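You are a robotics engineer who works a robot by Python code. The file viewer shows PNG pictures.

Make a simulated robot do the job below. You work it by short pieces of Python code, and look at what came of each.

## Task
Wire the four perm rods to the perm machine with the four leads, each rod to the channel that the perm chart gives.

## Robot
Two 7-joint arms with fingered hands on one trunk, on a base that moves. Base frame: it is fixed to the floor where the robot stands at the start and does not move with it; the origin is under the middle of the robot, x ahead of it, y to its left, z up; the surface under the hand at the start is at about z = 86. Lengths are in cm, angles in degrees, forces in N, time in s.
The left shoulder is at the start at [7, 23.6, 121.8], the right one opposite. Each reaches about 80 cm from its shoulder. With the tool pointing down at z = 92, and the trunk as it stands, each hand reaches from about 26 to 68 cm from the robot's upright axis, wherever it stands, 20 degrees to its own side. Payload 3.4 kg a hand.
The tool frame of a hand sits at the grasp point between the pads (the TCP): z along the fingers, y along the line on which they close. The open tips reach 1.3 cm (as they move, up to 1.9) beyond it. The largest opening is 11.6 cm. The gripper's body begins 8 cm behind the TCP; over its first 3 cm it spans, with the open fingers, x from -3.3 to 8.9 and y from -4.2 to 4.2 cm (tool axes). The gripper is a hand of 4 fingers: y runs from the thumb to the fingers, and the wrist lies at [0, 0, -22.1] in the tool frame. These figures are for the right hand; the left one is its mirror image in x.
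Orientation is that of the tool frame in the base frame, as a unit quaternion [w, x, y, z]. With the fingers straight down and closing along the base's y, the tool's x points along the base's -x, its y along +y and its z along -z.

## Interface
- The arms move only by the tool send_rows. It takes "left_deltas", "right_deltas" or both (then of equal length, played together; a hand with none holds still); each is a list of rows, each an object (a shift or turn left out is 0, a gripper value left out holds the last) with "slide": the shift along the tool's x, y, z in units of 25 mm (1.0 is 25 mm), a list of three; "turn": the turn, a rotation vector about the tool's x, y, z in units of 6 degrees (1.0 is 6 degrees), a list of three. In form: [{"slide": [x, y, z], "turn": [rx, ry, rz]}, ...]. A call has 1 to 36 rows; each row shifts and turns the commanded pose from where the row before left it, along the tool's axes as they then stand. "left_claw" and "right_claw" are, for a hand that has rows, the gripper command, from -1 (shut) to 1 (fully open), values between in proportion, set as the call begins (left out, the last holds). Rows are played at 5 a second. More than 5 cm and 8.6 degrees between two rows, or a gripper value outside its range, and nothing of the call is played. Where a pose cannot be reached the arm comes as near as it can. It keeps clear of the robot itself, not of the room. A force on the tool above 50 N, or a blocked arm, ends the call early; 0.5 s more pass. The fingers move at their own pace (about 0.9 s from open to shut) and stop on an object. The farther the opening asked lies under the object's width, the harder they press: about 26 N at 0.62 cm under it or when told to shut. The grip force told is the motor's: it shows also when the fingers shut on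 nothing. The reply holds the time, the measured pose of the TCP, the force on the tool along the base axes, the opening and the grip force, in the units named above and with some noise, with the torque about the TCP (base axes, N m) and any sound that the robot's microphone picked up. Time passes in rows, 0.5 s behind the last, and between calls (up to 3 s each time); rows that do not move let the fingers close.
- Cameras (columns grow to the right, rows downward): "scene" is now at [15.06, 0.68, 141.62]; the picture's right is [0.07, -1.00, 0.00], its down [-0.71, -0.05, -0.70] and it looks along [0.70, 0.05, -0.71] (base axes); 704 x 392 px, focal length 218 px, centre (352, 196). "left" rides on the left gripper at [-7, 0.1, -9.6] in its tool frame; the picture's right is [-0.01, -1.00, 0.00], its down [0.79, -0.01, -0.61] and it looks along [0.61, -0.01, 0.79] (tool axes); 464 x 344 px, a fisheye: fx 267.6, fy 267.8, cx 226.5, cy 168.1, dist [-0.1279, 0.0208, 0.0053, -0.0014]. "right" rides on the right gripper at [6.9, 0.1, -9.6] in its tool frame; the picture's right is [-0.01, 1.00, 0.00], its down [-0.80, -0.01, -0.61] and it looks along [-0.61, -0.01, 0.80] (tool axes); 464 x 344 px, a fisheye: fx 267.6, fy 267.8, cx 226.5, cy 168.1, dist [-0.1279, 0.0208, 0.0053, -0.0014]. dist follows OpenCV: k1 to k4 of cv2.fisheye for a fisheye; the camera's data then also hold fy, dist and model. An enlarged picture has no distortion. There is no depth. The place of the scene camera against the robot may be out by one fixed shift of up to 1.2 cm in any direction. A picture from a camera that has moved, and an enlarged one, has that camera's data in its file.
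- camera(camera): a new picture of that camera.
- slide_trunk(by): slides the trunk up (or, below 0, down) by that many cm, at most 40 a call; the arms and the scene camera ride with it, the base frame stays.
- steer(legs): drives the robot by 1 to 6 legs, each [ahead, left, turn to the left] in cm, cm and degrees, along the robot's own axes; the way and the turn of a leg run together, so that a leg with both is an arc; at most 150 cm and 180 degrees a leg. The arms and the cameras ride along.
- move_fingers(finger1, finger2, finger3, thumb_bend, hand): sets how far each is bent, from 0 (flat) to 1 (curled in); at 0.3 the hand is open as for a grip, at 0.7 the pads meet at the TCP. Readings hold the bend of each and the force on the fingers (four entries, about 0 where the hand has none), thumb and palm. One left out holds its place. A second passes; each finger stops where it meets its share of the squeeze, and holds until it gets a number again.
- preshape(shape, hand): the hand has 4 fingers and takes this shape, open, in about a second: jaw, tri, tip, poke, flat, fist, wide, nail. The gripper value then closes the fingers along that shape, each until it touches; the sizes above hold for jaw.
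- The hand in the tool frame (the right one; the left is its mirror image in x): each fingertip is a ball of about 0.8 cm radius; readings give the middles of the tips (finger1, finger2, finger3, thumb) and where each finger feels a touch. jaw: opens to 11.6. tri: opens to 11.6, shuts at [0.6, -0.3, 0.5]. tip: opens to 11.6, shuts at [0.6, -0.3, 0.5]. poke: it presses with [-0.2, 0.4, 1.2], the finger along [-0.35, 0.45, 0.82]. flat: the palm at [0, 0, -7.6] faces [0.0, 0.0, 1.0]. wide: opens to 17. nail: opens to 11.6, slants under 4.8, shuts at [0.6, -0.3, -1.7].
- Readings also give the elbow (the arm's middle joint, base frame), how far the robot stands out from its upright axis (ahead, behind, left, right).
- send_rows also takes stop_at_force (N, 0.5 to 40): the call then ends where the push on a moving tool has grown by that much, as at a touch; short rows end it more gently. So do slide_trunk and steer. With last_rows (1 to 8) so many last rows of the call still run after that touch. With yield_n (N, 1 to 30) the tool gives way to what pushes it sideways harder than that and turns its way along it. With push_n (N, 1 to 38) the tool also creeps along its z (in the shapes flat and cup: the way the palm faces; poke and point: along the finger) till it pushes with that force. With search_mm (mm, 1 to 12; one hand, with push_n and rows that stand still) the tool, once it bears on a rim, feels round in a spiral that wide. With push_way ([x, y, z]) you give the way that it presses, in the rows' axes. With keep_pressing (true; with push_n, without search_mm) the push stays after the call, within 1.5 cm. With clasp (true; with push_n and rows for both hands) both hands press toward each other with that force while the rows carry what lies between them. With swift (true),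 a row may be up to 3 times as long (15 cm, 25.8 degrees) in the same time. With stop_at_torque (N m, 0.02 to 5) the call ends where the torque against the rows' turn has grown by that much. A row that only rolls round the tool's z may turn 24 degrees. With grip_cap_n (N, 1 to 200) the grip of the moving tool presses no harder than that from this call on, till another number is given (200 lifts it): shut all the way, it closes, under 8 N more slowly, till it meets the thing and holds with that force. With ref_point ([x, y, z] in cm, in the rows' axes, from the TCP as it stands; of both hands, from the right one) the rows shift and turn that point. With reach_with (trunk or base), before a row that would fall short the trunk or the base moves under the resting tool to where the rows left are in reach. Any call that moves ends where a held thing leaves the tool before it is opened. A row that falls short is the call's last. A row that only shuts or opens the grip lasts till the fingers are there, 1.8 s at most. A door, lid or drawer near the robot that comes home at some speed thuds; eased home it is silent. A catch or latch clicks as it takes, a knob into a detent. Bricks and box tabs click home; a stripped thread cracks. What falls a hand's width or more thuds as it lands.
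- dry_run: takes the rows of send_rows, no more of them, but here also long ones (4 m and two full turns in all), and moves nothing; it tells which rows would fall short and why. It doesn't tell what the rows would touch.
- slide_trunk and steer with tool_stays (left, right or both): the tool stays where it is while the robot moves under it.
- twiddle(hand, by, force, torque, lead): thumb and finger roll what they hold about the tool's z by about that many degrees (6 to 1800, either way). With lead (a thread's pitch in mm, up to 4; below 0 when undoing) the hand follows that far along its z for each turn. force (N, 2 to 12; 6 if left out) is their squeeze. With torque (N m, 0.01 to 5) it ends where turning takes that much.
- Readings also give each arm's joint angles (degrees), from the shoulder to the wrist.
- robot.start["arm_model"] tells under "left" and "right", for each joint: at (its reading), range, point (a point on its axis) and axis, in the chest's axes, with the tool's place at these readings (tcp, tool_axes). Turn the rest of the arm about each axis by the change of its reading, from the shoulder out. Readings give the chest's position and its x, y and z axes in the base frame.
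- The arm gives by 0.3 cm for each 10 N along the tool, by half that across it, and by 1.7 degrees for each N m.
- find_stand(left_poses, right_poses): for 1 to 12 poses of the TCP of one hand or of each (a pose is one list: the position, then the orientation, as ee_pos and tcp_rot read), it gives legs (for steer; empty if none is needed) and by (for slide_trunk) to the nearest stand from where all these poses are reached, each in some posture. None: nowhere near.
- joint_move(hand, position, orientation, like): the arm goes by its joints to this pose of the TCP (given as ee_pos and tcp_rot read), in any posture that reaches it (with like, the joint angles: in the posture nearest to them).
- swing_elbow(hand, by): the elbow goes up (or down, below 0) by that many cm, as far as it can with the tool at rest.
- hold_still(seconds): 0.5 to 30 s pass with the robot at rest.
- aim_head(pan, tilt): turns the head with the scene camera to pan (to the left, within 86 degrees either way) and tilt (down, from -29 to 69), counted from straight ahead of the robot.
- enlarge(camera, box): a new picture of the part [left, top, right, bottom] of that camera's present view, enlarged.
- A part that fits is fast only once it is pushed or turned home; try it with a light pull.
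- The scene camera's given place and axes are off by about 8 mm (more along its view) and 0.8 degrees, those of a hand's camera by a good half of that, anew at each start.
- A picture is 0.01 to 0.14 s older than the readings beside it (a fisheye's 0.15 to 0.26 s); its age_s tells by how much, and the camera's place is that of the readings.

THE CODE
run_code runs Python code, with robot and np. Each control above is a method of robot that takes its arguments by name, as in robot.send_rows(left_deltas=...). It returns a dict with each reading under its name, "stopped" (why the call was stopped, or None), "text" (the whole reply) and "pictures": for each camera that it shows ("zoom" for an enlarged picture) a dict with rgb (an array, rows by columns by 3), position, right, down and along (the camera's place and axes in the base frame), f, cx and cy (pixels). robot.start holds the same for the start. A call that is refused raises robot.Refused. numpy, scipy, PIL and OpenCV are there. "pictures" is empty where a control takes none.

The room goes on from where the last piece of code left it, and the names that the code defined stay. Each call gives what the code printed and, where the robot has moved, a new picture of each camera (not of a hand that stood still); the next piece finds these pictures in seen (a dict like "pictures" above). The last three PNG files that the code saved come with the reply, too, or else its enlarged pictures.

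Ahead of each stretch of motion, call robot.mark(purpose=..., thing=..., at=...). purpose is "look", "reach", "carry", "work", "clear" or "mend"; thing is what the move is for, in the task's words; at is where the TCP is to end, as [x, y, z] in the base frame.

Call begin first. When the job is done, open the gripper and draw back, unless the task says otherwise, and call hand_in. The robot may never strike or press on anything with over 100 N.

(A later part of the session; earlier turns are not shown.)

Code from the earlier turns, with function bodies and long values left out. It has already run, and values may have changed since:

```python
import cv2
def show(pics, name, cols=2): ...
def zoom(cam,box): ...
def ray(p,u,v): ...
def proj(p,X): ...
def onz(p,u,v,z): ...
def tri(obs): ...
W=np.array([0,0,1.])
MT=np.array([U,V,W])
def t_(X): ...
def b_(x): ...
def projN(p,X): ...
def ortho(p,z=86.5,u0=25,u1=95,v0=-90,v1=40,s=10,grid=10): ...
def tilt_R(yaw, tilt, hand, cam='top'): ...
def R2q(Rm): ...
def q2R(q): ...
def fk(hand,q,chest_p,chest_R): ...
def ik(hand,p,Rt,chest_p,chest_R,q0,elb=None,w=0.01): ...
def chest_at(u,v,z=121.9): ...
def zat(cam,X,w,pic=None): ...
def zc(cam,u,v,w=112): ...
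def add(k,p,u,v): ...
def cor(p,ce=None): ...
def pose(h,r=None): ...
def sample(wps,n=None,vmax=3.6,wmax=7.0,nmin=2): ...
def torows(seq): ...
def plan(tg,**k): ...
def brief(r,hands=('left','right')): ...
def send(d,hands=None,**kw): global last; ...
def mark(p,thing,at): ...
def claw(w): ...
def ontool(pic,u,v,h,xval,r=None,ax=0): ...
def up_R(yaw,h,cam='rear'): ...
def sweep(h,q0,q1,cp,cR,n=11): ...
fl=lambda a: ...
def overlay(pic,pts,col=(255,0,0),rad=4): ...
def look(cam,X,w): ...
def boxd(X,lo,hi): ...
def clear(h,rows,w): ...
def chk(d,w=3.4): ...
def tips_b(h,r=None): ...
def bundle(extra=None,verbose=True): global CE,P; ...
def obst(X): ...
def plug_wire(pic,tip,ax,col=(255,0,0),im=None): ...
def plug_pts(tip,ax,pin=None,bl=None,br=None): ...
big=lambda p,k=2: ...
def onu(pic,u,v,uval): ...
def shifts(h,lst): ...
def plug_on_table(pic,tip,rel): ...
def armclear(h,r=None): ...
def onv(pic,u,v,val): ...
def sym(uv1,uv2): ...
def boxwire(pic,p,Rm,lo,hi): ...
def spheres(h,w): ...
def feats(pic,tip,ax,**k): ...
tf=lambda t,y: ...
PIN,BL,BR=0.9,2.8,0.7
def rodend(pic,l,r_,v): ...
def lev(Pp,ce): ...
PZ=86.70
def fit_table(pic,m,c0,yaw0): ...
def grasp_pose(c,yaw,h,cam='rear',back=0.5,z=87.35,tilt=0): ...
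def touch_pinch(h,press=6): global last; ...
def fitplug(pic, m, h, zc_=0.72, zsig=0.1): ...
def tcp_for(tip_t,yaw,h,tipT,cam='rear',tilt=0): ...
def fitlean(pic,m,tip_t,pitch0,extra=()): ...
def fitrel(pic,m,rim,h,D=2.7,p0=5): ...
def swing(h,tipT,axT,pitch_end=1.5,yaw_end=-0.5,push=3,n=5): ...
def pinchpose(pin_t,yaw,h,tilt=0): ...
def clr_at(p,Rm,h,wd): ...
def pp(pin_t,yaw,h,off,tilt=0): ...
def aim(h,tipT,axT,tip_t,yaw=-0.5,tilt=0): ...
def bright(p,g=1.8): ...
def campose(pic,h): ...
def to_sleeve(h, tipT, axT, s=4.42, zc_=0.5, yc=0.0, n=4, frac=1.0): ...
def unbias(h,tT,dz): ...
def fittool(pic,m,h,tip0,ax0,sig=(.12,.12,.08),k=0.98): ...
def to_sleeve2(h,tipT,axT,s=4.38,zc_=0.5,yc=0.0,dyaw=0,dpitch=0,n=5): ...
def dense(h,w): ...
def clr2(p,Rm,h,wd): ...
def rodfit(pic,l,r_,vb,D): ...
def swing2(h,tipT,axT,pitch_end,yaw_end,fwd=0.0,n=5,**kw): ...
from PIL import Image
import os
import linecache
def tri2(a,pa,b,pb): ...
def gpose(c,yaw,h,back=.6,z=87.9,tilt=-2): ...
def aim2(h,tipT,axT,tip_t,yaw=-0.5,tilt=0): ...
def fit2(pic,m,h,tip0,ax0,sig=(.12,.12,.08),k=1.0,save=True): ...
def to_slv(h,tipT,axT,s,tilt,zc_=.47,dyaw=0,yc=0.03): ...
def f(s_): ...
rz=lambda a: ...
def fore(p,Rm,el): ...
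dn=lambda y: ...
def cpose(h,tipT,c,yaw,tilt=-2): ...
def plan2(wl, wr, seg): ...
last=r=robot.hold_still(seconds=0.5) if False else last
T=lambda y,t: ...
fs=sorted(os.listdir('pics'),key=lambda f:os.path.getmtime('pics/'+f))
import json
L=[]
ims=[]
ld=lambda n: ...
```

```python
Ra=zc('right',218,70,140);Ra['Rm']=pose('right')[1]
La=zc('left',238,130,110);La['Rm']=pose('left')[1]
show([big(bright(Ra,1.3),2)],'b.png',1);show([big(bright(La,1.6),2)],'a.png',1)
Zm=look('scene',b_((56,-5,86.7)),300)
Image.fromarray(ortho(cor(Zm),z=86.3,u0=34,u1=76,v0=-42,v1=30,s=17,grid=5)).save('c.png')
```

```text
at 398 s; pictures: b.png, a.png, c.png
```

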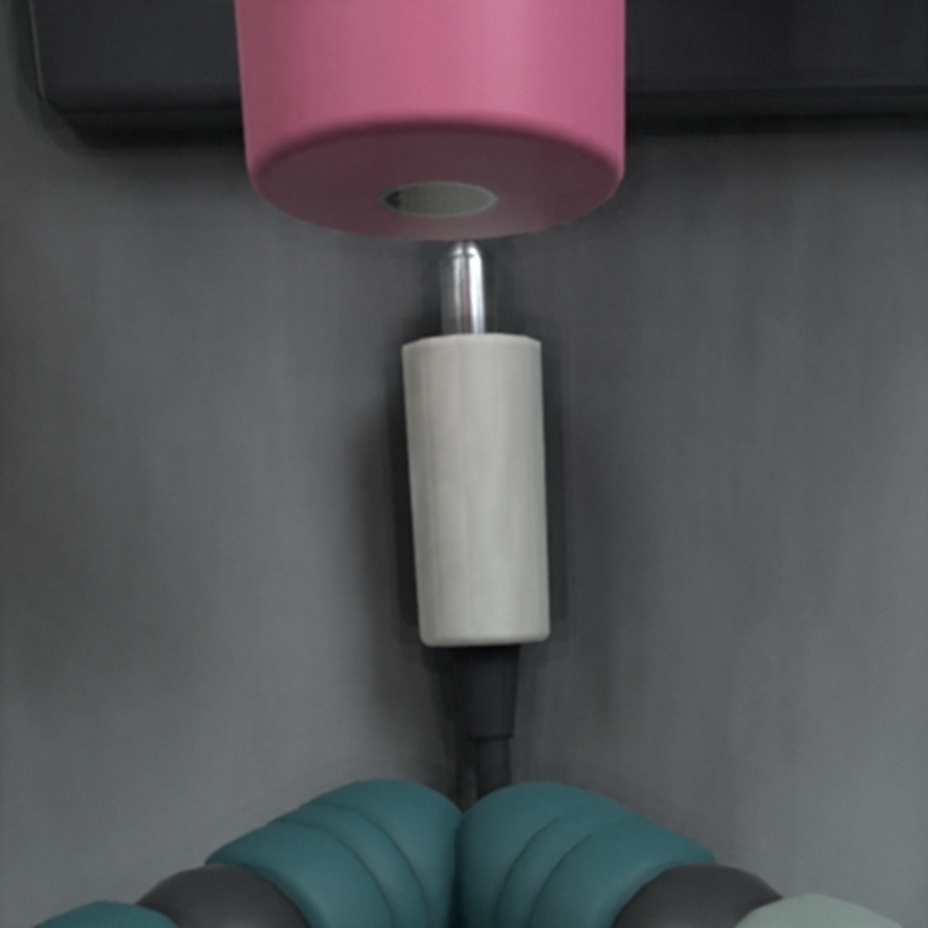

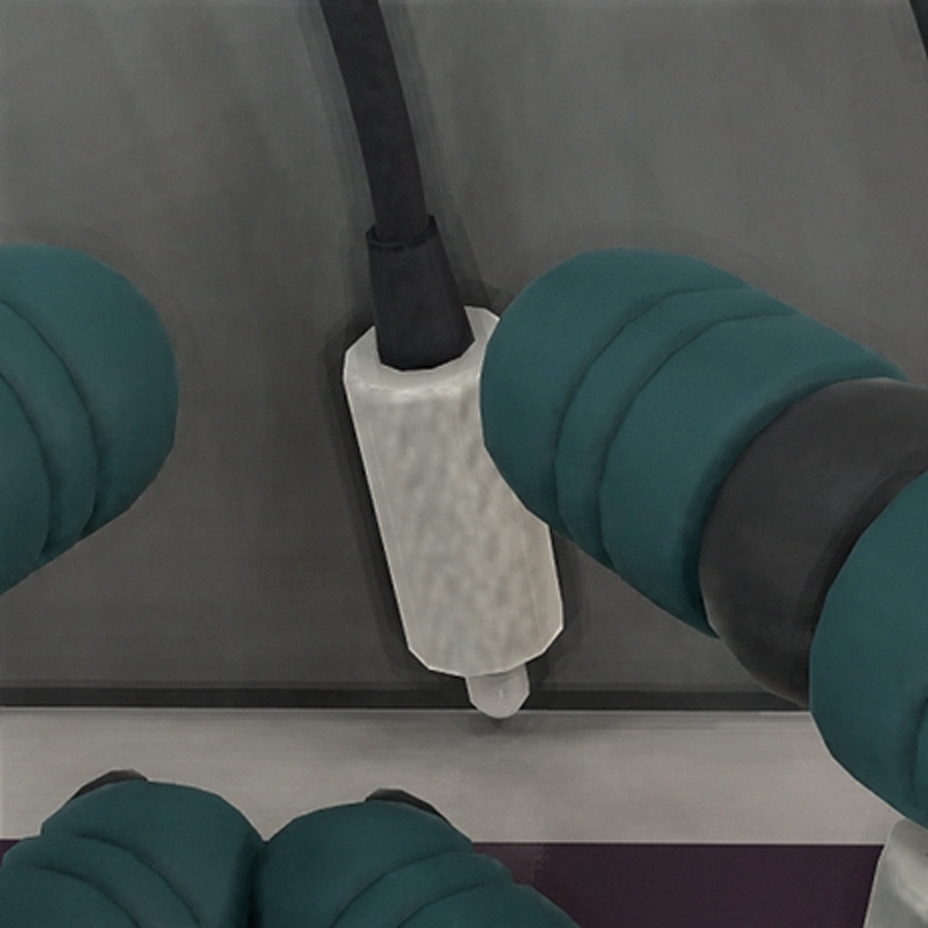

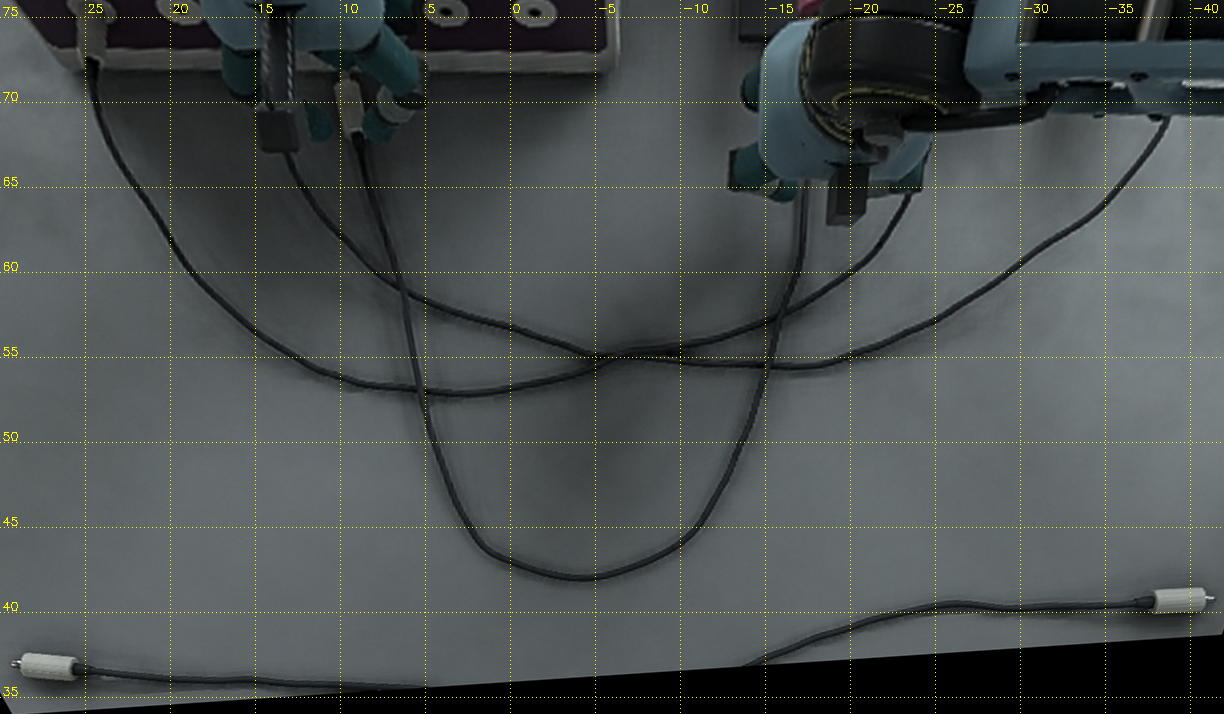

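```python
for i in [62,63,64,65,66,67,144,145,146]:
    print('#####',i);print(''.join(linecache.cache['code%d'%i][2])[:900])
Image.fromarray(np.vstack([np.hstack([ld(200),ld(208),ld(210)]),np.hstack([ld(216),ld(221),ld(227)])])).save('a.png')
m=dict(front_v=333/2,front_l=402/2,front_r=541/2,back_v=647/2,back_l=420/2,back_r=551/2,rel_v=740/2,rel_u=490/2,pin_u=463/2)
cR,yR=fit_table(Ra,m,(70.2,-17.6),0)
m=dict(front_v=676/2,front_l=408/2,front_r=564/2,back_l=343/2,rel_v=212/2,rel_u=400/2,pin_u=498/2)
cL,yL=fit_table(La,m,(69.4,9.4),10)
```

```text
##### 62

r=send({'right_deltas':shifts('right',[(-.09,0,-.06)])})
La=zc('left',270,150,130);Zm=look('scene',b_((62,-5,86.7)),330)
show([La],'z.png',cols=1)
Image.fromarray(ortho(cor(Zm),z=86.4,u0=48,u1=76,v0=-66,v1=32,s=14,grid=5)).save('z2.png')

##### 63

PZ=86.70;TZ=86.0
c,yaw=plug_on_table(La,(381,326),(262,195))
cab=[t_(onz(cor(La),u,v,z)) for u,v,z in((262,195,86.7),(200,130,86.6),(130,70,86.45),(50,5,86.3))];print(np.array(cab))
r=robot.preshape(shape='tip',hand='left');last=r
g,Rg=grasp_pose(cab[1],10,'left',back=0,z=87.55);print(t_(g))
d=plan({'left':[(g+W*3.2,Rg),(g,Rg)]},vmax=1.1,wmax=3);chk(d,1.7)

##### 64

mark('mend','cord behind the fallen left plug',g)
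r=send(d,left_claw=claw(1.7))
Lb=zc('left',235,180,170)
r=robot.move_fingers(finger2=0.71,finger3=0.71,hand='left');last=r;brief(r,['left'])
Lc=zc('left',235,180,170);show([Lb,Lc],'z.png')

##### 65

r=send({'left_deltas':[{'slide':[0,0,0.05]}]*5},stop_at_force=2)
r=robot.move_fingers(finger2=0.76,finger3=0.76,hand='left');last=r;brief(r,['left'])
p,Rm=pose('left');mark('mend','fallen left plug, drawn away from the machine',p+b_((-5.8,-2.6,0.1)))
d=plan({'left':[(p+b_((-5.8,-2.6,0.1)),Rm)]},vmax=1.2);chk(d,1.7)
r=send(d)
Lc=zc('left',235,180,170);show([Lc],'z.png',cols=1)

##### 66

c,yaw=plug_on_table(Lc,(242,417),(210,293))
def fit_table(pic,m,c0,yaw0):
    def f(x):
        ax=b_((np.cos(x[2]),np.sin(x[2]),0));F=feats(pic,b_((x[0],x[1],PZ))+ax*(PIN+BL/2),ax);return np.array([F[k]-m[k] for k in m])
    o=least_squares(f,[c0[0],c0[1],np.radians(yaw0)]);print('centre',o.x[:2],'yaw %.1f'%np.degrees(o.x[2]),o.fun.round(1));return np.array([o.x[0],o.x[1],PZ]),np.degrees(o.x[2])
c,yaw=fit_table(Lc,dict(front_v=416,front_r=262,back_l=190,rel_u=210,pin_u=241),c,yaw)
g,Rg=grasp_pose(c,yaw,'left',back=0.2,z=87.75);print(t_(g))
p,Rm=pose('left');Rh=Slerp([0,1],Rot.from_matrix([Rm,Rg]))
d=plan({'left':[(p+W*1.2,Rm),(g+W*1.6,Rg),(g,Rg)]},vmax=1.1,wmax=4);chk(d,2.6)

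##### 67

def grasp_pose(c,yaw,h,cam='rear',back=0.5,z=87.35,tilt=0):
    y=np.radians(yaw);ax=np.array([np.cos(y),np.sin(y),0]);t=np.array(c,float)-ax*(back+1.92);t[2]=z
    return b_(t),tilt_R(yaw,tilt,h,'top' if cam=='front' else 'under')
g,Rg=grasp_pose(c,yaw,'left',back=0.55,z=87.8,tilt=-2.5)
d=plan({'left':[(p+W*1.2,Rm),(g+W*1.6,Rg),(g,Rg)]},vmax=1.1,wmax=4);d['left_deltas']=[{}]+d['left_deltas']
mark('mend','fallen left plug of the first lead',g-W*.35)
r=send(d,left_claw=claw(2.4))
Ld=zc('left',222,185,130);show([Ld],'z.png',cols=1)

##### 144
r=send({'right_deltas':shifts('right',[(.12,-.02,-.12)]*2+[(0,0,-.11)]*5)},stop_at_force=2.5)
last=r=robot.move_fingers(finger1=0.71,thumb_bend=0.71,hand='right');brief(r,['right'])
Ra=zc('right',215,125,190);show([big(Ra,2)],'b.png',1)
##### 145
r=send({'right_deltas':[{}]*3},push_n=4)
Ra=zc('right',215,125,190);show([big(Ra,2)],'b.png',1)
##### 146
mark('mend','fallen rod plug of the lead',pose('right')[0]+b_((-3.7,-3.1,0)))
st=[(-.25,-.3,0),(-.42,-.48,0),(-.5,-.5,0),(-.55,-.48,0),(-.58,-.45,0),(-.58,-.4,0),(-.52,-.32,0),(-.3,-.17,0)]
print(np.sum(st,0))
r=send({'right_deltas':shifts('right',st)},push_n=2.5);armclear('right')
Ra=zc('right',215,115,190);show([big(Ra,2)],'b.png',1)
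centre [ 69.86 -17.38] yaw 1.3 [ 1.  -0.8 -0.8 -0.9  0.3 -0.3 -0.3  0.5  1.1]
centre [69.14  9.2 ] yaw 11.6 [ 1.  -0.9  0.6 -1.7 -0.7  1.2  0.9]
at 398 s; pictures: a.png
```

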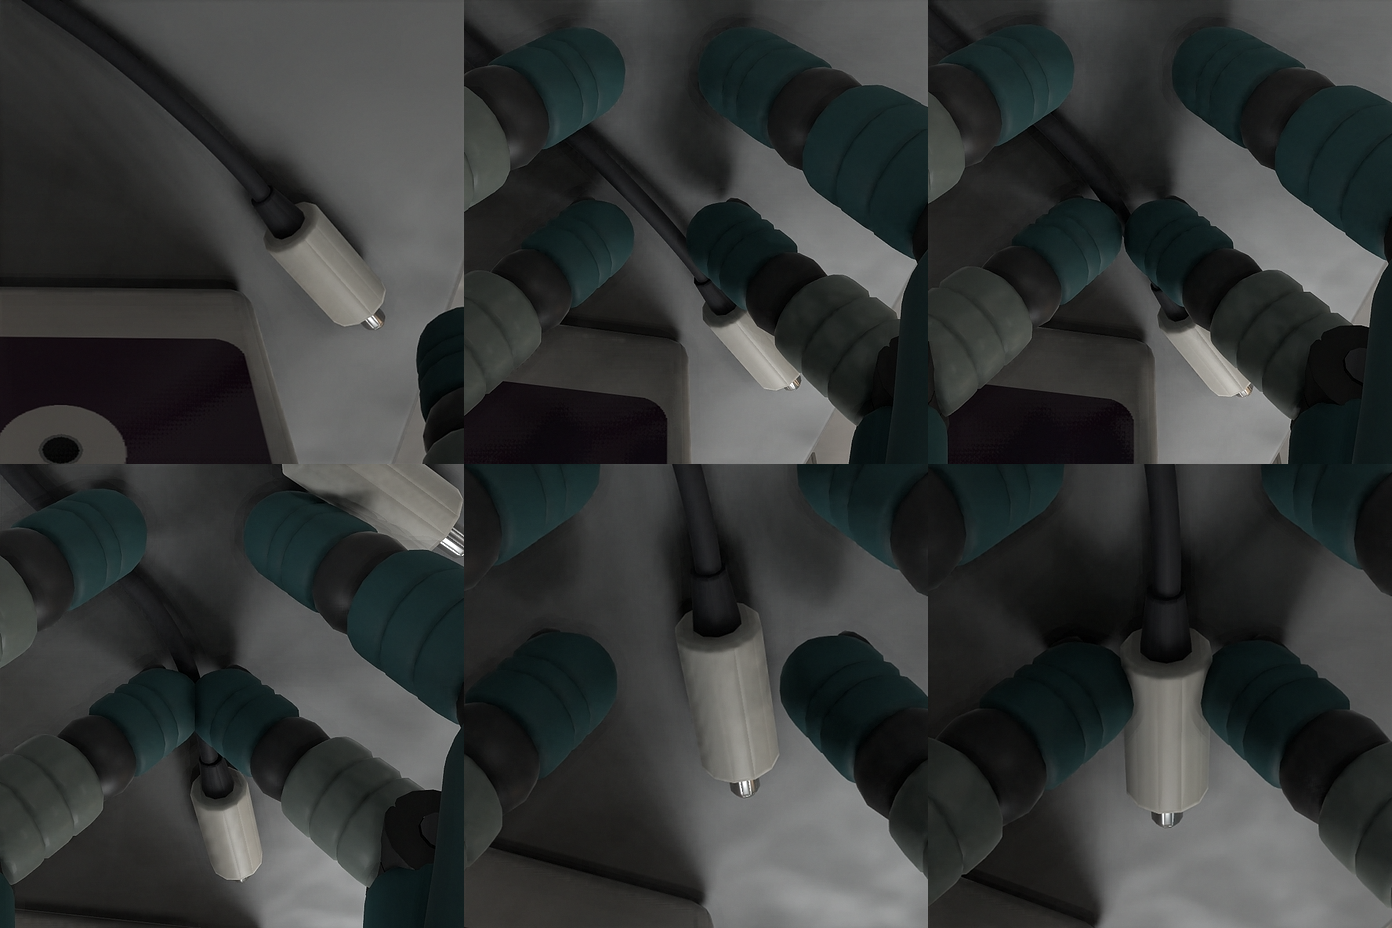

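```python
import inspect
ps=robot.camera(camera='scene')['pictures']['scene'];ps['cam']='scene'
pl=robot.camera(camera='left')['pictures']['left'];pl['cam']='left'
pr=robot.camera(camera='right')['pictures']['right'];pr['cam']='right'
show([big(ps,2)],'a.png',1)
show([big(pl,2),big(pr,2)],'b.png',2)
Image.fromarray(ortho(cor(ps),86.3,28,85,-50,35,12,10)).save('c.png')
brief(last)
```

```text
t 397.6 stopped None
left tcp [67.16  8.22 92.02] z [ 0.07 -0.   -1.  ] y [-0.01 -1.    0.  ] F [-0.82  0.39 -0.2 ] T [0.02 0.02 0.06] w 1.72 grip 0.0
   tips [[-1.92, 1.65, 0.46], [1.91, 1.12, 0.64], [1.88, -0.19, 0.45], [-1.86, -1.55, 0.58]] ff [0.0, 0.1, 0.0, 0.1, 0.0, 0.0] bend [0.65, 0.67, 0.73, 0.65]
   q [64.6, 33.4, -85.6, 79.5, 67.7, -74.1, -42.1] elbow [ 43.66  28.06 122.11]
right tcp [ 65.19 -17.39  90.32] z [ 0.31 -0.   -0.95] y [-0.01 -1.   -0.  ] F [ 0.24 -0.83  0.5 ] T [-0.04 -0.01  0.02] w 0.0 grip 0.1
   tips [[1.93, 0.56, 0.31], [-1.9, 1.75, 0.49], [-1.99, -1.57, 0.54], [1.89, -0.7, 0.35]] ff [0.0, 0.1, 0.0, 0.0, 0.1, 0.1] bend [0.72, 0.64, 0.64, 0.71]
   q [78.2, 26.3, -113.2, 91.6, -123.1, 57.9, -8.7] elbow [ 46.3  -41.64 126.04]
  | right joints allow a turn about the tool's z of: [220.0, -170.0]
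  | chest position: [16.72, -2.72, 132.47]
  | stops so far: 1, the hardest at 54 N
at 398 s; pictures: a.png, b.png, c.png
```

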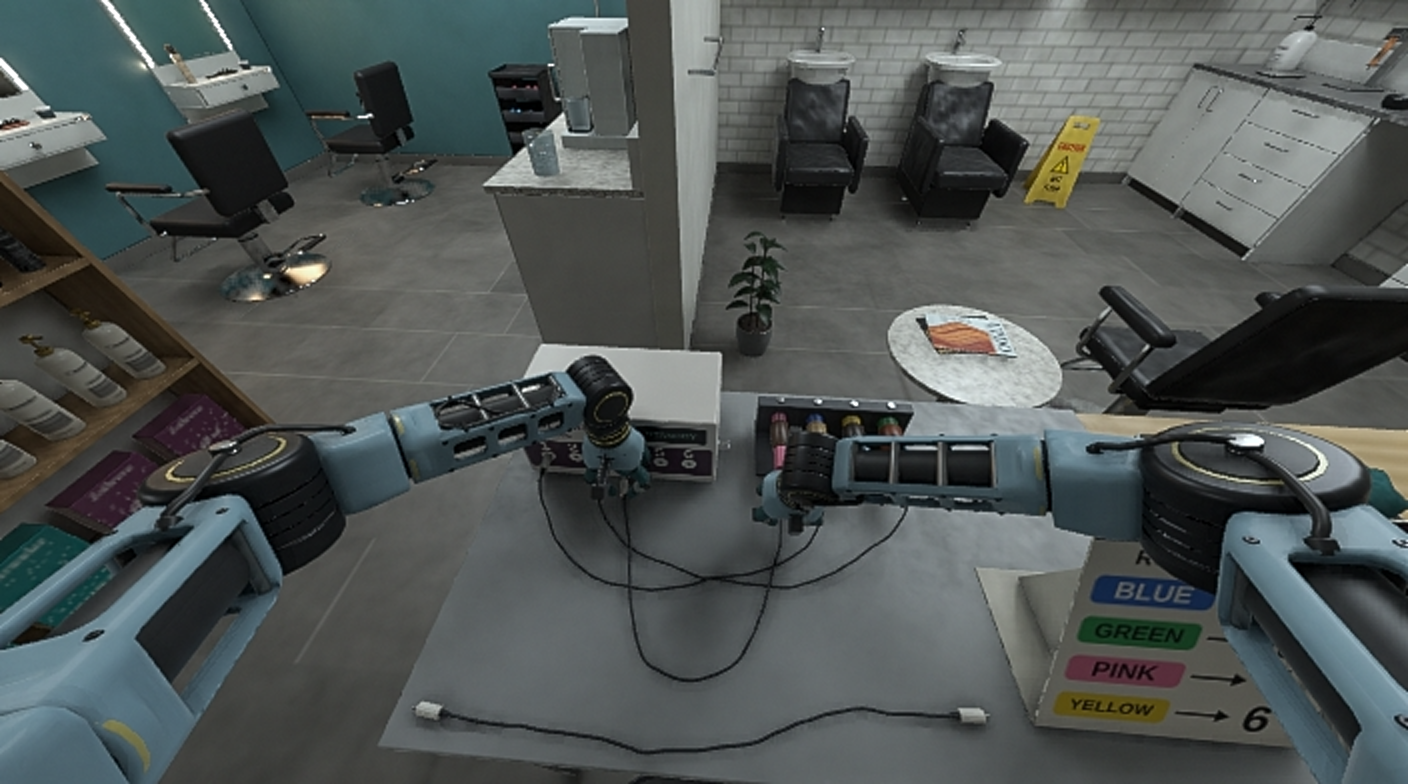

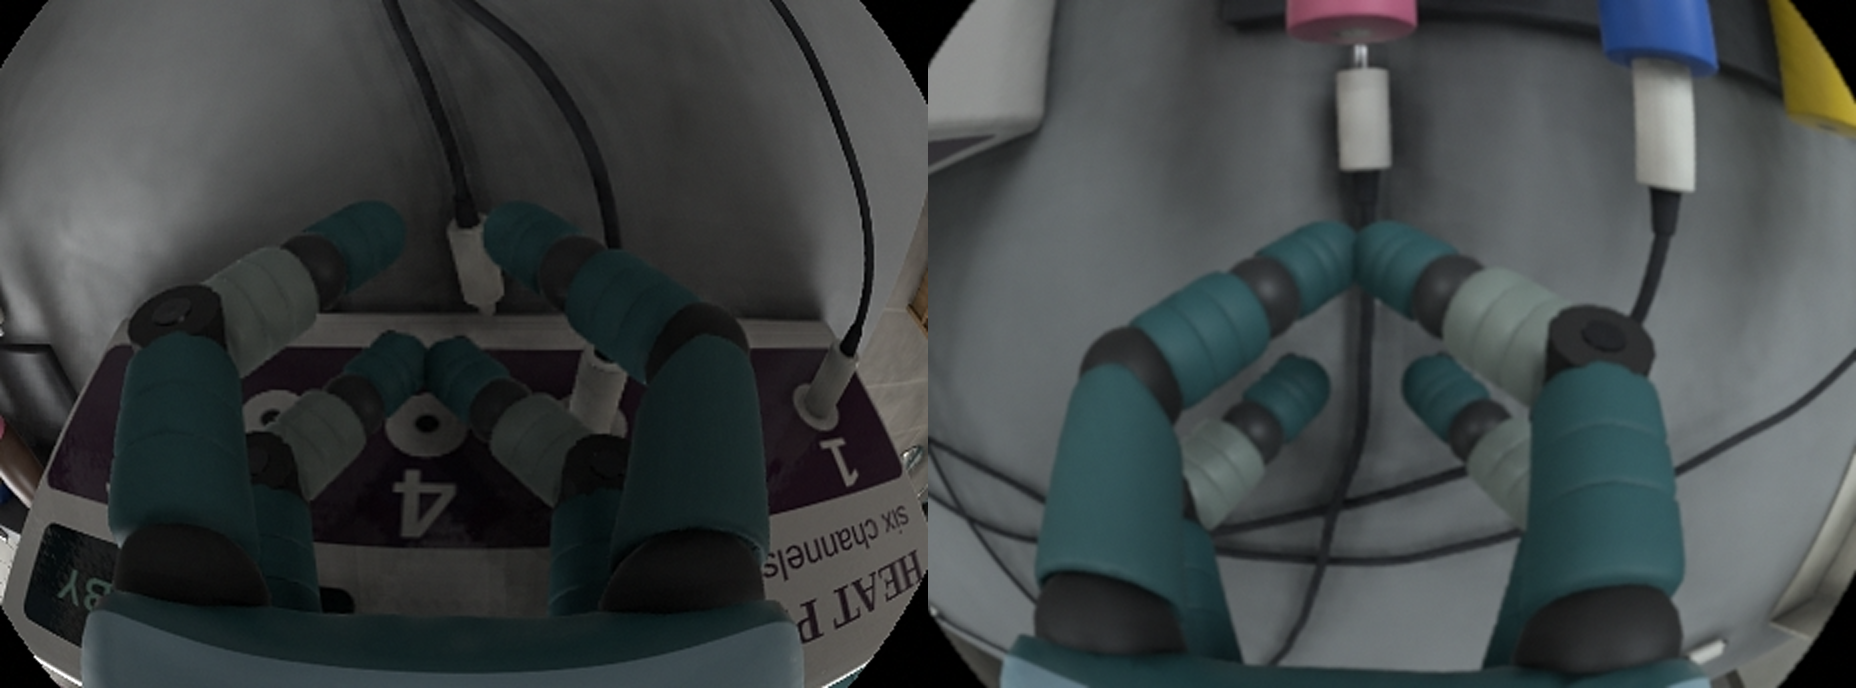

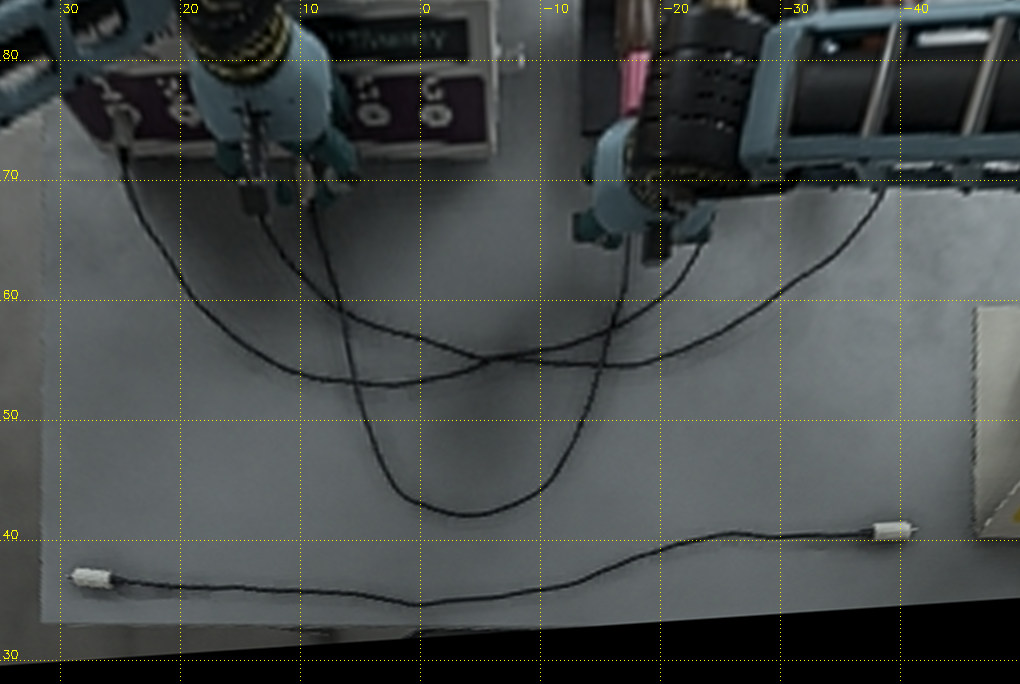

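```python
for q in [(218.5,105),(218.5,160),(218.5,185),(217,210),(208.5,250),(199,280)]:
    print(q,t_(onz(cor(pr),*q,86.25)))
for q in [(231,95),(222,70),(210,45),(196,5)]:
    print('L',q,t_(onz(cor(pl),*q,86.25)))
def tip_pose(h,tip_t,yaw,tilt,cam,off):
    Rm=tilt_R(yaw,tilt,h,cam);return b_(tip_t)-Rm@np.array(off),Rm
offR=(1.91,-0.07,0.33)
wp=[tip_pose('right',(65.2,-17.35,89.6),-8,3,'top',offR),tip_pose('right',(64.7,-17.35,87.5),-12,-7,'top',offR)]
d=plan({'right':wp},vmax=1.2,wmax=5);print(len(d['right_deltas']));chk(d)
for w in wp: print(t_(w[0]),clr2(*w,'right',1.0))
```

```text
(218.5, 105) [ 67.26 -17.32  86.25]
(218.5, 160) [ 63.99 -17.22  86.25]
(218.5, 185) [ 62.38 -17.17  86.25]
(217, 210) [ 60.64 -17.01  86.25]
(208.5, 250) [ 57.37 -16.26  86.25]
(199, 280) [ 54.25 -15.31  86.25]
L (231, 95) [66.81  8.69 86.25]
L (222, 70) [65.1   8.15 86.25]
L (210, 45) [63.44  7.47 86.25]
L (196, 5) [60.81  6.72 86.25]
8
right 8 rows; clearance {'machine': (6.3, 'knuckle', 7), 'rods': (1.6, 'camera', 7), 'rack': (9.6, 'camera', 7), 'table': (0.5, 'tip', 7)}
every row is in reach
[ 63.28 -17.15  89.83] {'pink': 5.26, 'blue': 6.08, 'yellow': 8.55, 'green': 13.49}
[ 62.87 -17.03  88.06] {'pink': 2.36, 'blue': 4.11, 'yellow': 8.61, 'green': 13.51}
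at 398 s; pictures: scene
```

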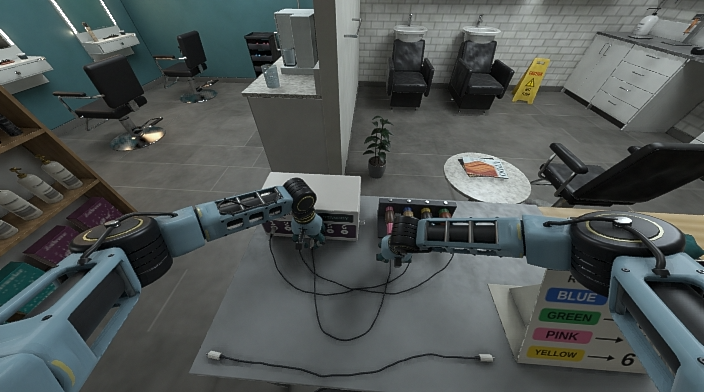

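```python
wp=[tip_pose('right',(65.0,-17.27,89.4),-8,3,'top',offR),tip_pose('right',(64.5,-17.25,87.55),-12,-6,'top',offR)]
d=plan({'right':wp},vmax=1.2,wmax=5)
mark('mend','lead',wp[-1][0]-0.6*W)
send(d)
r=send({'right_deltas':shifts('right',[(0,0,-.12)]*9)},stop_at_force=2.0)
p,Rm=pose('right');print('tip',t_(p+Rm@np.array(offR)))
```

```text
t 399.7 stopped None
right tcp [ 62.46 -17.08  88.02] z [-0.1   0.02 -0.99] y [-0.2  -0.98  0.  ] F [0.61 0.85 0.1 ] T [ 0.04 -0.   -0.01] w 0.0 grip 0.1
   tips [[1.93, 0.56, 0.31], [-1.9, 1.75, 0.49], [-1.99, -1.57, 0.54], [1.89, -0.7, 0.35]] ff [0.0, 0.1, 0.0, 0.0, 0.1, 0.1] bend [0.72, 0.64, 0.64, 0.71]
   q [72.1, 19.3, -105.4, 70.3, -94.2, 67.2, -25.3] elbow [ 46.19 -38.47 123.37]
  | right joints allow a turn about the tool's z of: [200.0, -140.0]
  | chest position: [16.74, -2.7, 132.47]
  | stops so far: 1, the hardest at 54 N
t 401.3 stopped stopped in row 6 (right hand): the force on the tool changed by as much as was asked; the commanded pose now lies on the row's line, as far along as the tool got
right tcp [ 62.44 -16.86  87.66] z [-0.1   0.02 -0.99] y [-0.2  -0.98  0.  ] F [-0.22 -0.03  1.2 ] T [-0.04  0.   -0.01] w 0.0 grip 0.0
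   tips [[1.84, 0.52, 0.31], [-1.9, 1.75, 0.49], [-1.99, -1.57, 0.54], [1.89, -0.7, 0.35]] ff [0.1, 0.0, 0.0, 0.0, 0.1, 0.0] bend [0.72, 0.64, 0.64, 0.71]
   q [71.7, 18.9, -105.5, 69.8, -94.4, 66.8, -25.3] elbow [ 46.72 -38.02 123.39]
  | right joints allow a turn about the tool's z of: [200.0, -140.0]
  | chest position: [16.75, -2.7, 132.46]
  | stops so far: 1, the hardest at 54 N
  | stopped in row 6 (right hand): the force on the tool changed by as much as was asked; the commanded pose now lies on the row's line, as far along as the tool got
tip [ 64.28 -17.17  87.14]
at 401 s; pictures: scene, right
```

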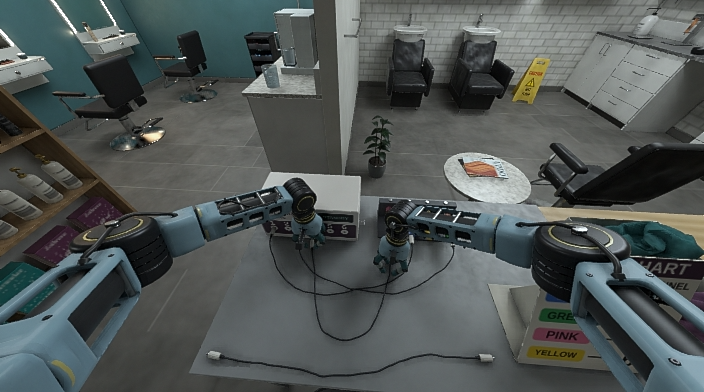

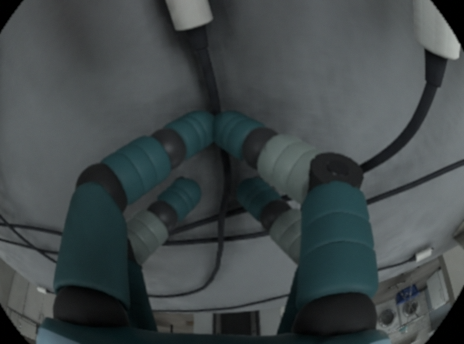

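```python
p,Rm=pose('right');t0=t_(p+Rm@np.array(offR));z0=t0[2]
wp=[tip_pose('right',(63.3,-15.5,z0),-8,-8,'top',offR),tip_pose('right',(61.9,-15.0,z0),-4,-10,'top',offR),tip_pose('right',(60.4,-15.0,z0),0,-12,'top',offR)]
d=plan({'right':wp},vmax=0.7,wmax=4);print(len(d['right_deltas']));chk(d)
mark('mend','lead',wp[-1][0])
r=send(d,push_n=2.5,push_way=fl(Rm.T@(-W)))
p,Rm=pose('right');print('tip',t_(p+Rm@np.array(offR)))
```

```text
10
right 10 rows; clearance {'machine': (6.4, 'knuckle', 2), 'rods': (1.5, 'camera', 0), 'table': (0.2, 'tip', 9)}
every row is in reach
t 403.8 stopped None
right tcp [ 58.68 -15.15  87.8 ] z [-0.2  -0.   -0.98] y [-0.01 -1.    0.  ] F [1.31 0.71 3.4 ] T [ 0.01 -0.06 -0.05] w 0.0 grip 0.0
   tips [[1.84, 0.52, 0.31], [-1.9, 1.75, 0.49], [-1.99, -1.57, 0.54], [1.89, -0.7, 0.35]] ff [0.0, 0.1, 0.0, 0.1, 0.0, 0.1] bend [0.72, 0.64, 0.64, 0.71]
   q [71.0, 17.1, -105.5, 71.8, -91.6, 71.1, -33.8] elbow [ 46.69 -37.23 122.94]
  | right joints allow a turn about the tool's z of: [200.0, -130.0]
  | chest position: [16.71, -2.69, 132.47]
  | stops so far: 1, the hardest at 54 N
tip [ 60.49 -15.1   87.09]
at 404 s; pictures: scene, right
```

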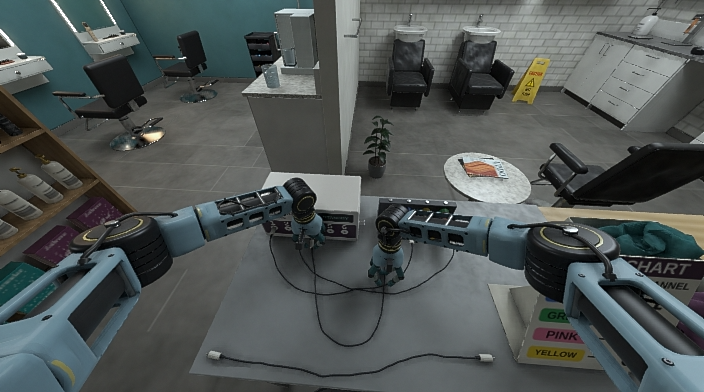

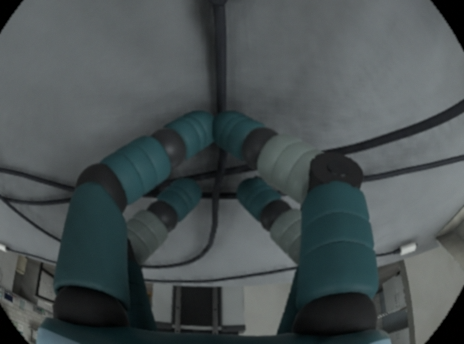

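```python
pr=dict(seen['right'],cam='right')
for q in [(219,2),(219,30),(219,60),(219,100)]:
    print(q,t_(onz(cor(pr),*q,86.35)))
z=look('scene',b_((66,-15,87)),90)
show([z],'a.png',1)
```

```text
(219, 2) [ 65.75 -15.3   86.35]
(219, 30) [ 64.61 -15.27  86.35]
(219, 60) [ 63.35 -15.23  86.35]
(219, 100) [ 61.5  -15.17  86.35]
at 404 s; pictures: a.png
```

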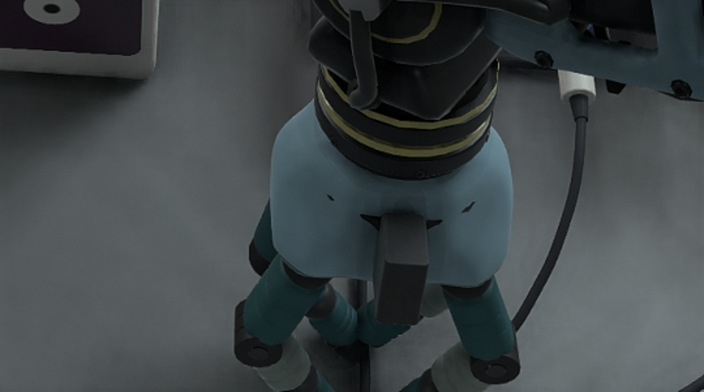

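```python
cR=np.array([68.0,-15.4,PZ]);yR=-2
pe,Re=gpose(cR,yR,'right',back=.3,z=89.8,tilt=-1)
wp=[(b_((59.0,-15.2,89.6)),tilt_R(-6,-8,'right','top')),(b_((60.3,-15.3,91.8)),tilt_R(-50,-2,'right','top')),(b_((62.0,-15.4,92.3)),tilt_R(-115,0,'right','top')),(b_((64.6,-15.35,91.4)),tilt_R(-168,1,'right','top')),(pe,Re)]
seq=sample([pose('right')]+wp,vmax=1.5,wmax=15);d={'right_deltas':torows(seq)};print(len(seq))
clear('right',d['right_deltas'],1.9)
print(robot.dry_run(**d)['text'])
print([min(clr2(p,Rm,'right',1.9).values()) for p,Rm in seq])
print([round(float(np.linalg.norm(r['turn'])*6),1) for r in d['right_deltas']])
```

```text
19
right 18 rows; clearance {'machine': (3.7, 'knuckle', 17), 'rods': (3.0, 'knuckle', 17), 'table': (0.5, 'tip', 0)}
every row is in reach
right fingertips at the last pose, as now bent (base frame): [[65.2, 7.0, 89.4], [68.4, 9.3, 89.1], [69.4, 6.2, 89.1], [65.6, 5.9, 89.3]]
[3.42, 3.69, 4.57, 5.51, 6.65, 7.01, 5.95, 5.02, 4.48, 4.34, 4.56, 3.85, 3.41, 3.24, 3.27, 3.32, 3.18, 2.97, 2.9]
[1.1, 3.4, 8.7, 12.5, 12.5, 12.5, 12.5, 12.5, 12.5, 12.5, 12.5, 12.5, 12.5, 12.5, 12.5, 10.3, 6.6, 2.2]
at 404 s; pictures: scene
```

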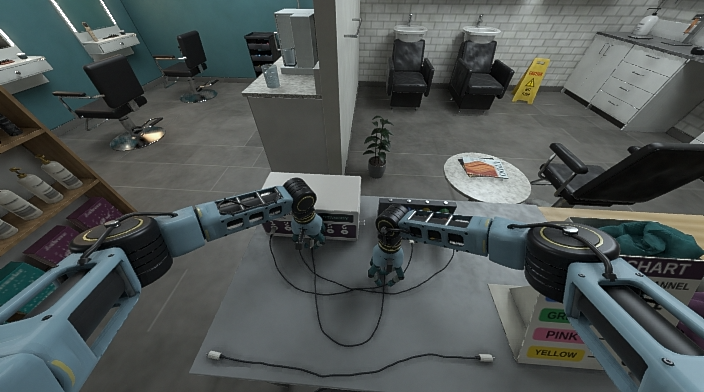

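```python
mark('reach','lead',gpose(cR,yR,'right',back=.3,z=87.9,tilt=-1)[0])
r=send(dict(d),swift=True,right_claw=claw(1.85))
z=zc('right',222,170,170);z['Rm']=pose('right')[1];zR=z
show([big(z,2)],'a.png',1);print(z['rgb'].shape)
```

```text
t 407.8 stopped None
right tcp [ 65.79 -15.19  89.64] z [-0.03  0.01 -1.  ] y [0.03 1.   0.01] F [ 1.17  0.33 -0.1 ] T [-0.   -0.03 -0.02] w 1.78 grip 0.0
   tips [[1.95, 1.65, 0.54], [-1.9, 1.75, 0.49], [-1.92, -1.66, 0.47], [1.75, -1.69, 0.51]] ff [0.0, 0.0, 0.0, 0.0, 0.1, 0.1] bend [0.64, 0.64, 0.64, 0.64]
   q [68.7, 16.0, -95.5, 65.8, -103.5, 72.0, 144.4] elbow [ 46.51 -36.96 122.31]
  | right joints allow a turn about the tool's z of: [30.0, -310.0]
  | chest position: [16.68, -2.68, 132.29]
  | stops so far: 1, the hardest at 54 N
(464, 464, 3)
at 408 s; pictures: scene, right, a.png
```

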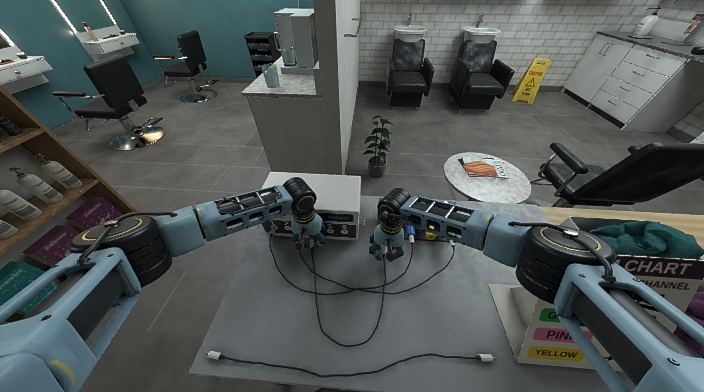

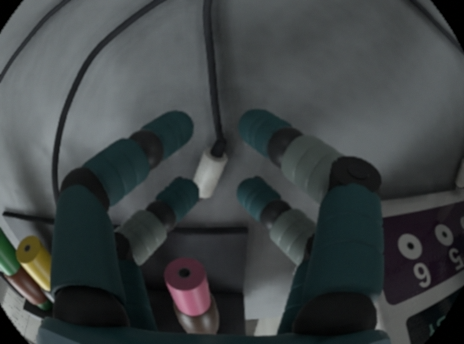

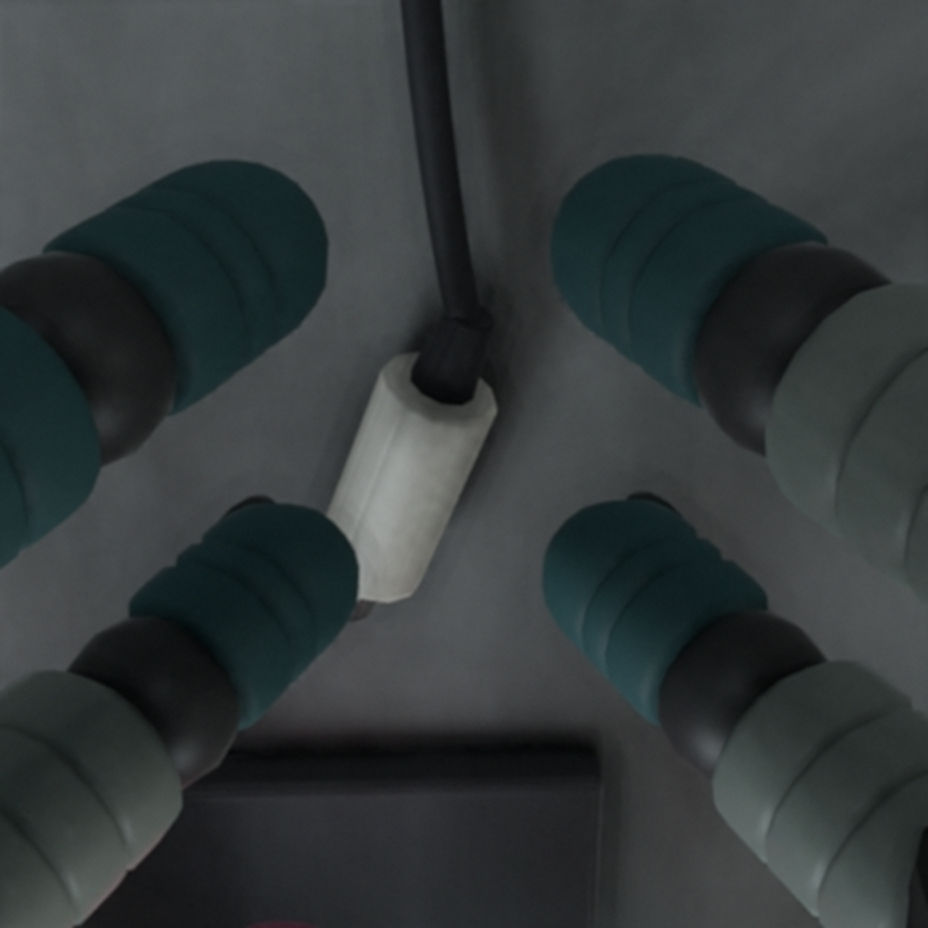

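```python
m=dict(front_v=301,back_w=210,back_l=189.3,back_r=249,front_r=210,rel_u=233,pin_v=310)
cR,yR=fit_table(zR,m,cR,-18)
ax=b_((np.cos(np.radians(yR)),np.sin(np.radians(yR)),0))
show([big(plug_wire(zR,b_(cR)+ax*(PIN+BL/2),ax),2)],'a.png',1)
def plugclr(p,Rm,h,wd):
    C,rad=dense(h,wd);X=(p+C@Rm.T)@MT.T;out={}
    for k,(v,z) in SEATED.items():
        du=np.maximum(67.8-X[:,0],0);r_=np.maximum(np.hypot(X[:,1]-v,X[:,2]-z)-.7,0);d1=np.hypot(du,r_)-rad
        du=np.maximum(66.8-X[:,0],0);r_=np.maximum(np.hypot(X[:,1]-v,X[:,2]-z)-.35,0);d2=np.hypot(du,r_)-rad
        out[k]=round(float(min(d1.min(),d2.min())),2)
    return out
SEATED=dict(blue=(-23.9,91.35),green=(-36.9,91.35),ch3=(12.44,91.5),ch1=(22.0,91.5))
for yy in (yR,yR+5,yR+10):
    g=gpose(cR,yy,'right',back=.25,z=87.45,tilt=-1);print(yy,t_(g[0]),plugclr(*g,'right',1.8),clr2(*g,'right',1.8))
d=plan({'right':[gpose(cR,yR+2,'right',back=.25,z=88.1,tilt=-1)]},vmax=.8,wmax=5);chk(d,1.9)
```

```text
centre [ 67.94 -15.89] yaw -22.3 [ 0.4  0.6 -0.3 -0.5  0.5  0.4 -1.2]
-22.34754084415138 [ 65.96 -15.08  87.45] {'blue': 1.92, 'green': 14.44, 'ch3': 20.09, 'ch1': 29.63} {'pink': 3.81, 'blue': 4.8, 'yellow': 8.85, 'green': 14.45}
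-17.34754084415138 [ 65.9  -15.25  87.45] {'blue': 1.63, 'green': 14.22, 'ch3': 20.3, 'ch1': 29.83} {'pink': 4.0, 'blue': 4.38, 'yellow': 8.46, 'green': 14.13}
-12.347540844151379 [ 65.85 -15.43  87.45] {'blue': 1.38, 'green': 14.04, 'ch3': 20.58, 'ch1': 30.08} {'pink': 3.81, 'blue': 3.93, 'yellow': 8.1, 'green': 13.85}
right 6 rows; clearance {'machine': (3.2, 'knuckle', 3), 'rods': (3.0, 'knuckle', 0), 'table': (0.8, 'tip', 5)}
every row is in reach
at 408 s; pictures: scene, a.png
```

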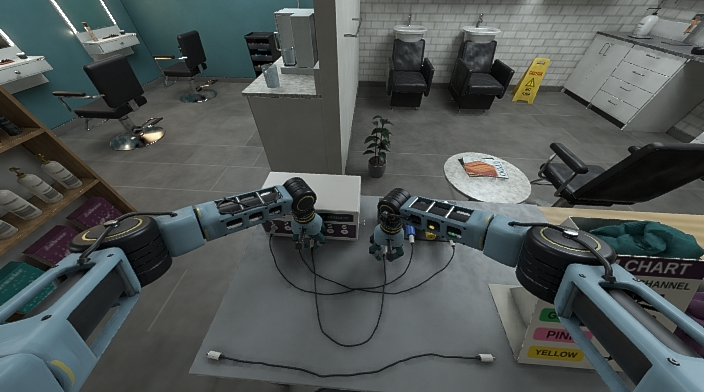

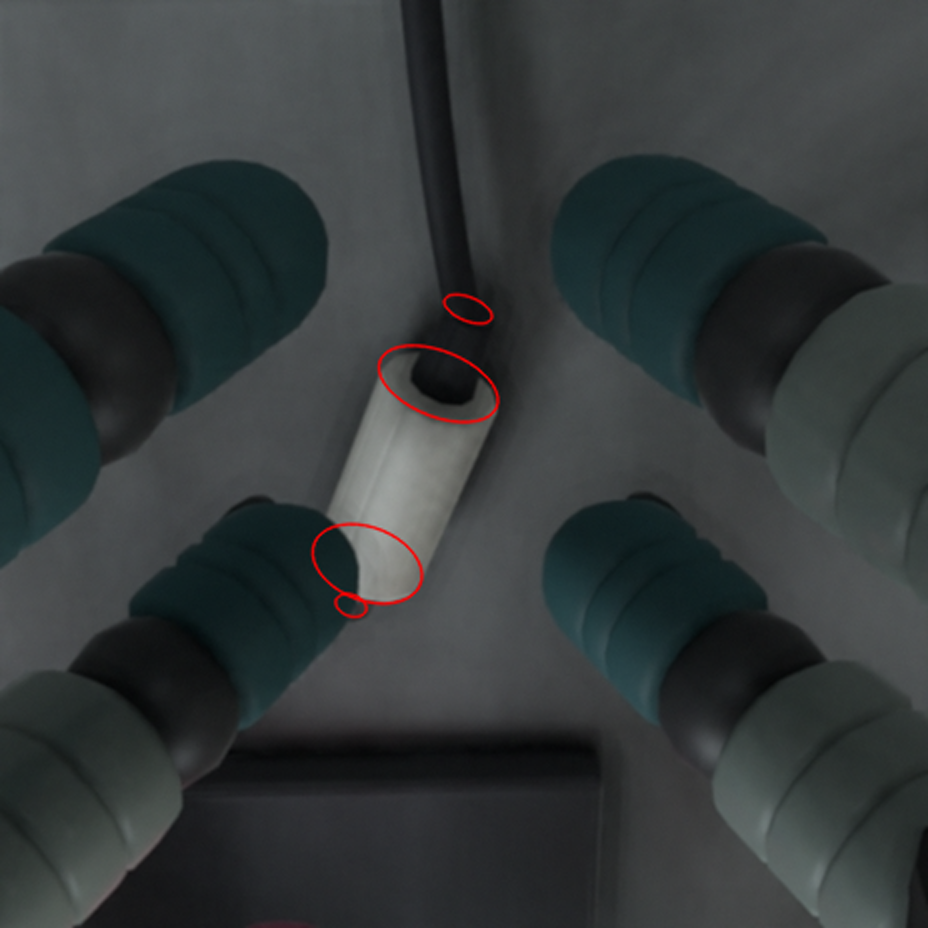

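```python
g=gpose(cR,yR+1,'right',back=.25,z=87.95,tilt=-1)
gm=(g[0]+0.9*W,tilt_R(yR+5,-1,'right','under'))
d=plan({'right':[gm,g]},vmax=.8,wmax=5)
r=send(d)
z=zc('right',222,200,135);z['Rm']=pose('right')[1];zR=z
show([big(z,2)],'a.png',1)
```

```text
t 409.7 stopped None
right tcp [ 65.91 -15.28  88.01] z [-0.01  0.01 -1.  ] y [ 0.37  0.93 -0.  ] F [-0.09  0.67  0.  ] T [ 0.04  0.02 -0.06] w 1.78 grip 0.0
   tips [[1.95, 1.65, 0.54], [-1.9, 1.75, 0.49], [-1.92, -1.66, 0.47], [1.75, -1.69, 0.51]] ff [0.0, 0.0, 0.1, 0.0, 0.0, 0.0] bend [0.64, 0.64, 0.64, 0.64]
   q [66.3, 14.5, -94.9, 62.7, -105.6, 70.5, 163.2] elbow [ 46.34 -35.87 120.96]
  | right joints allow a turn about the tool's z of: [10.0, -330.0]
  | chest position: [16.68, -2.68, 132.29]
  | stops so far: 1, the hardest at 54 N
at 410 s; pictures: scene, right, a.png
```

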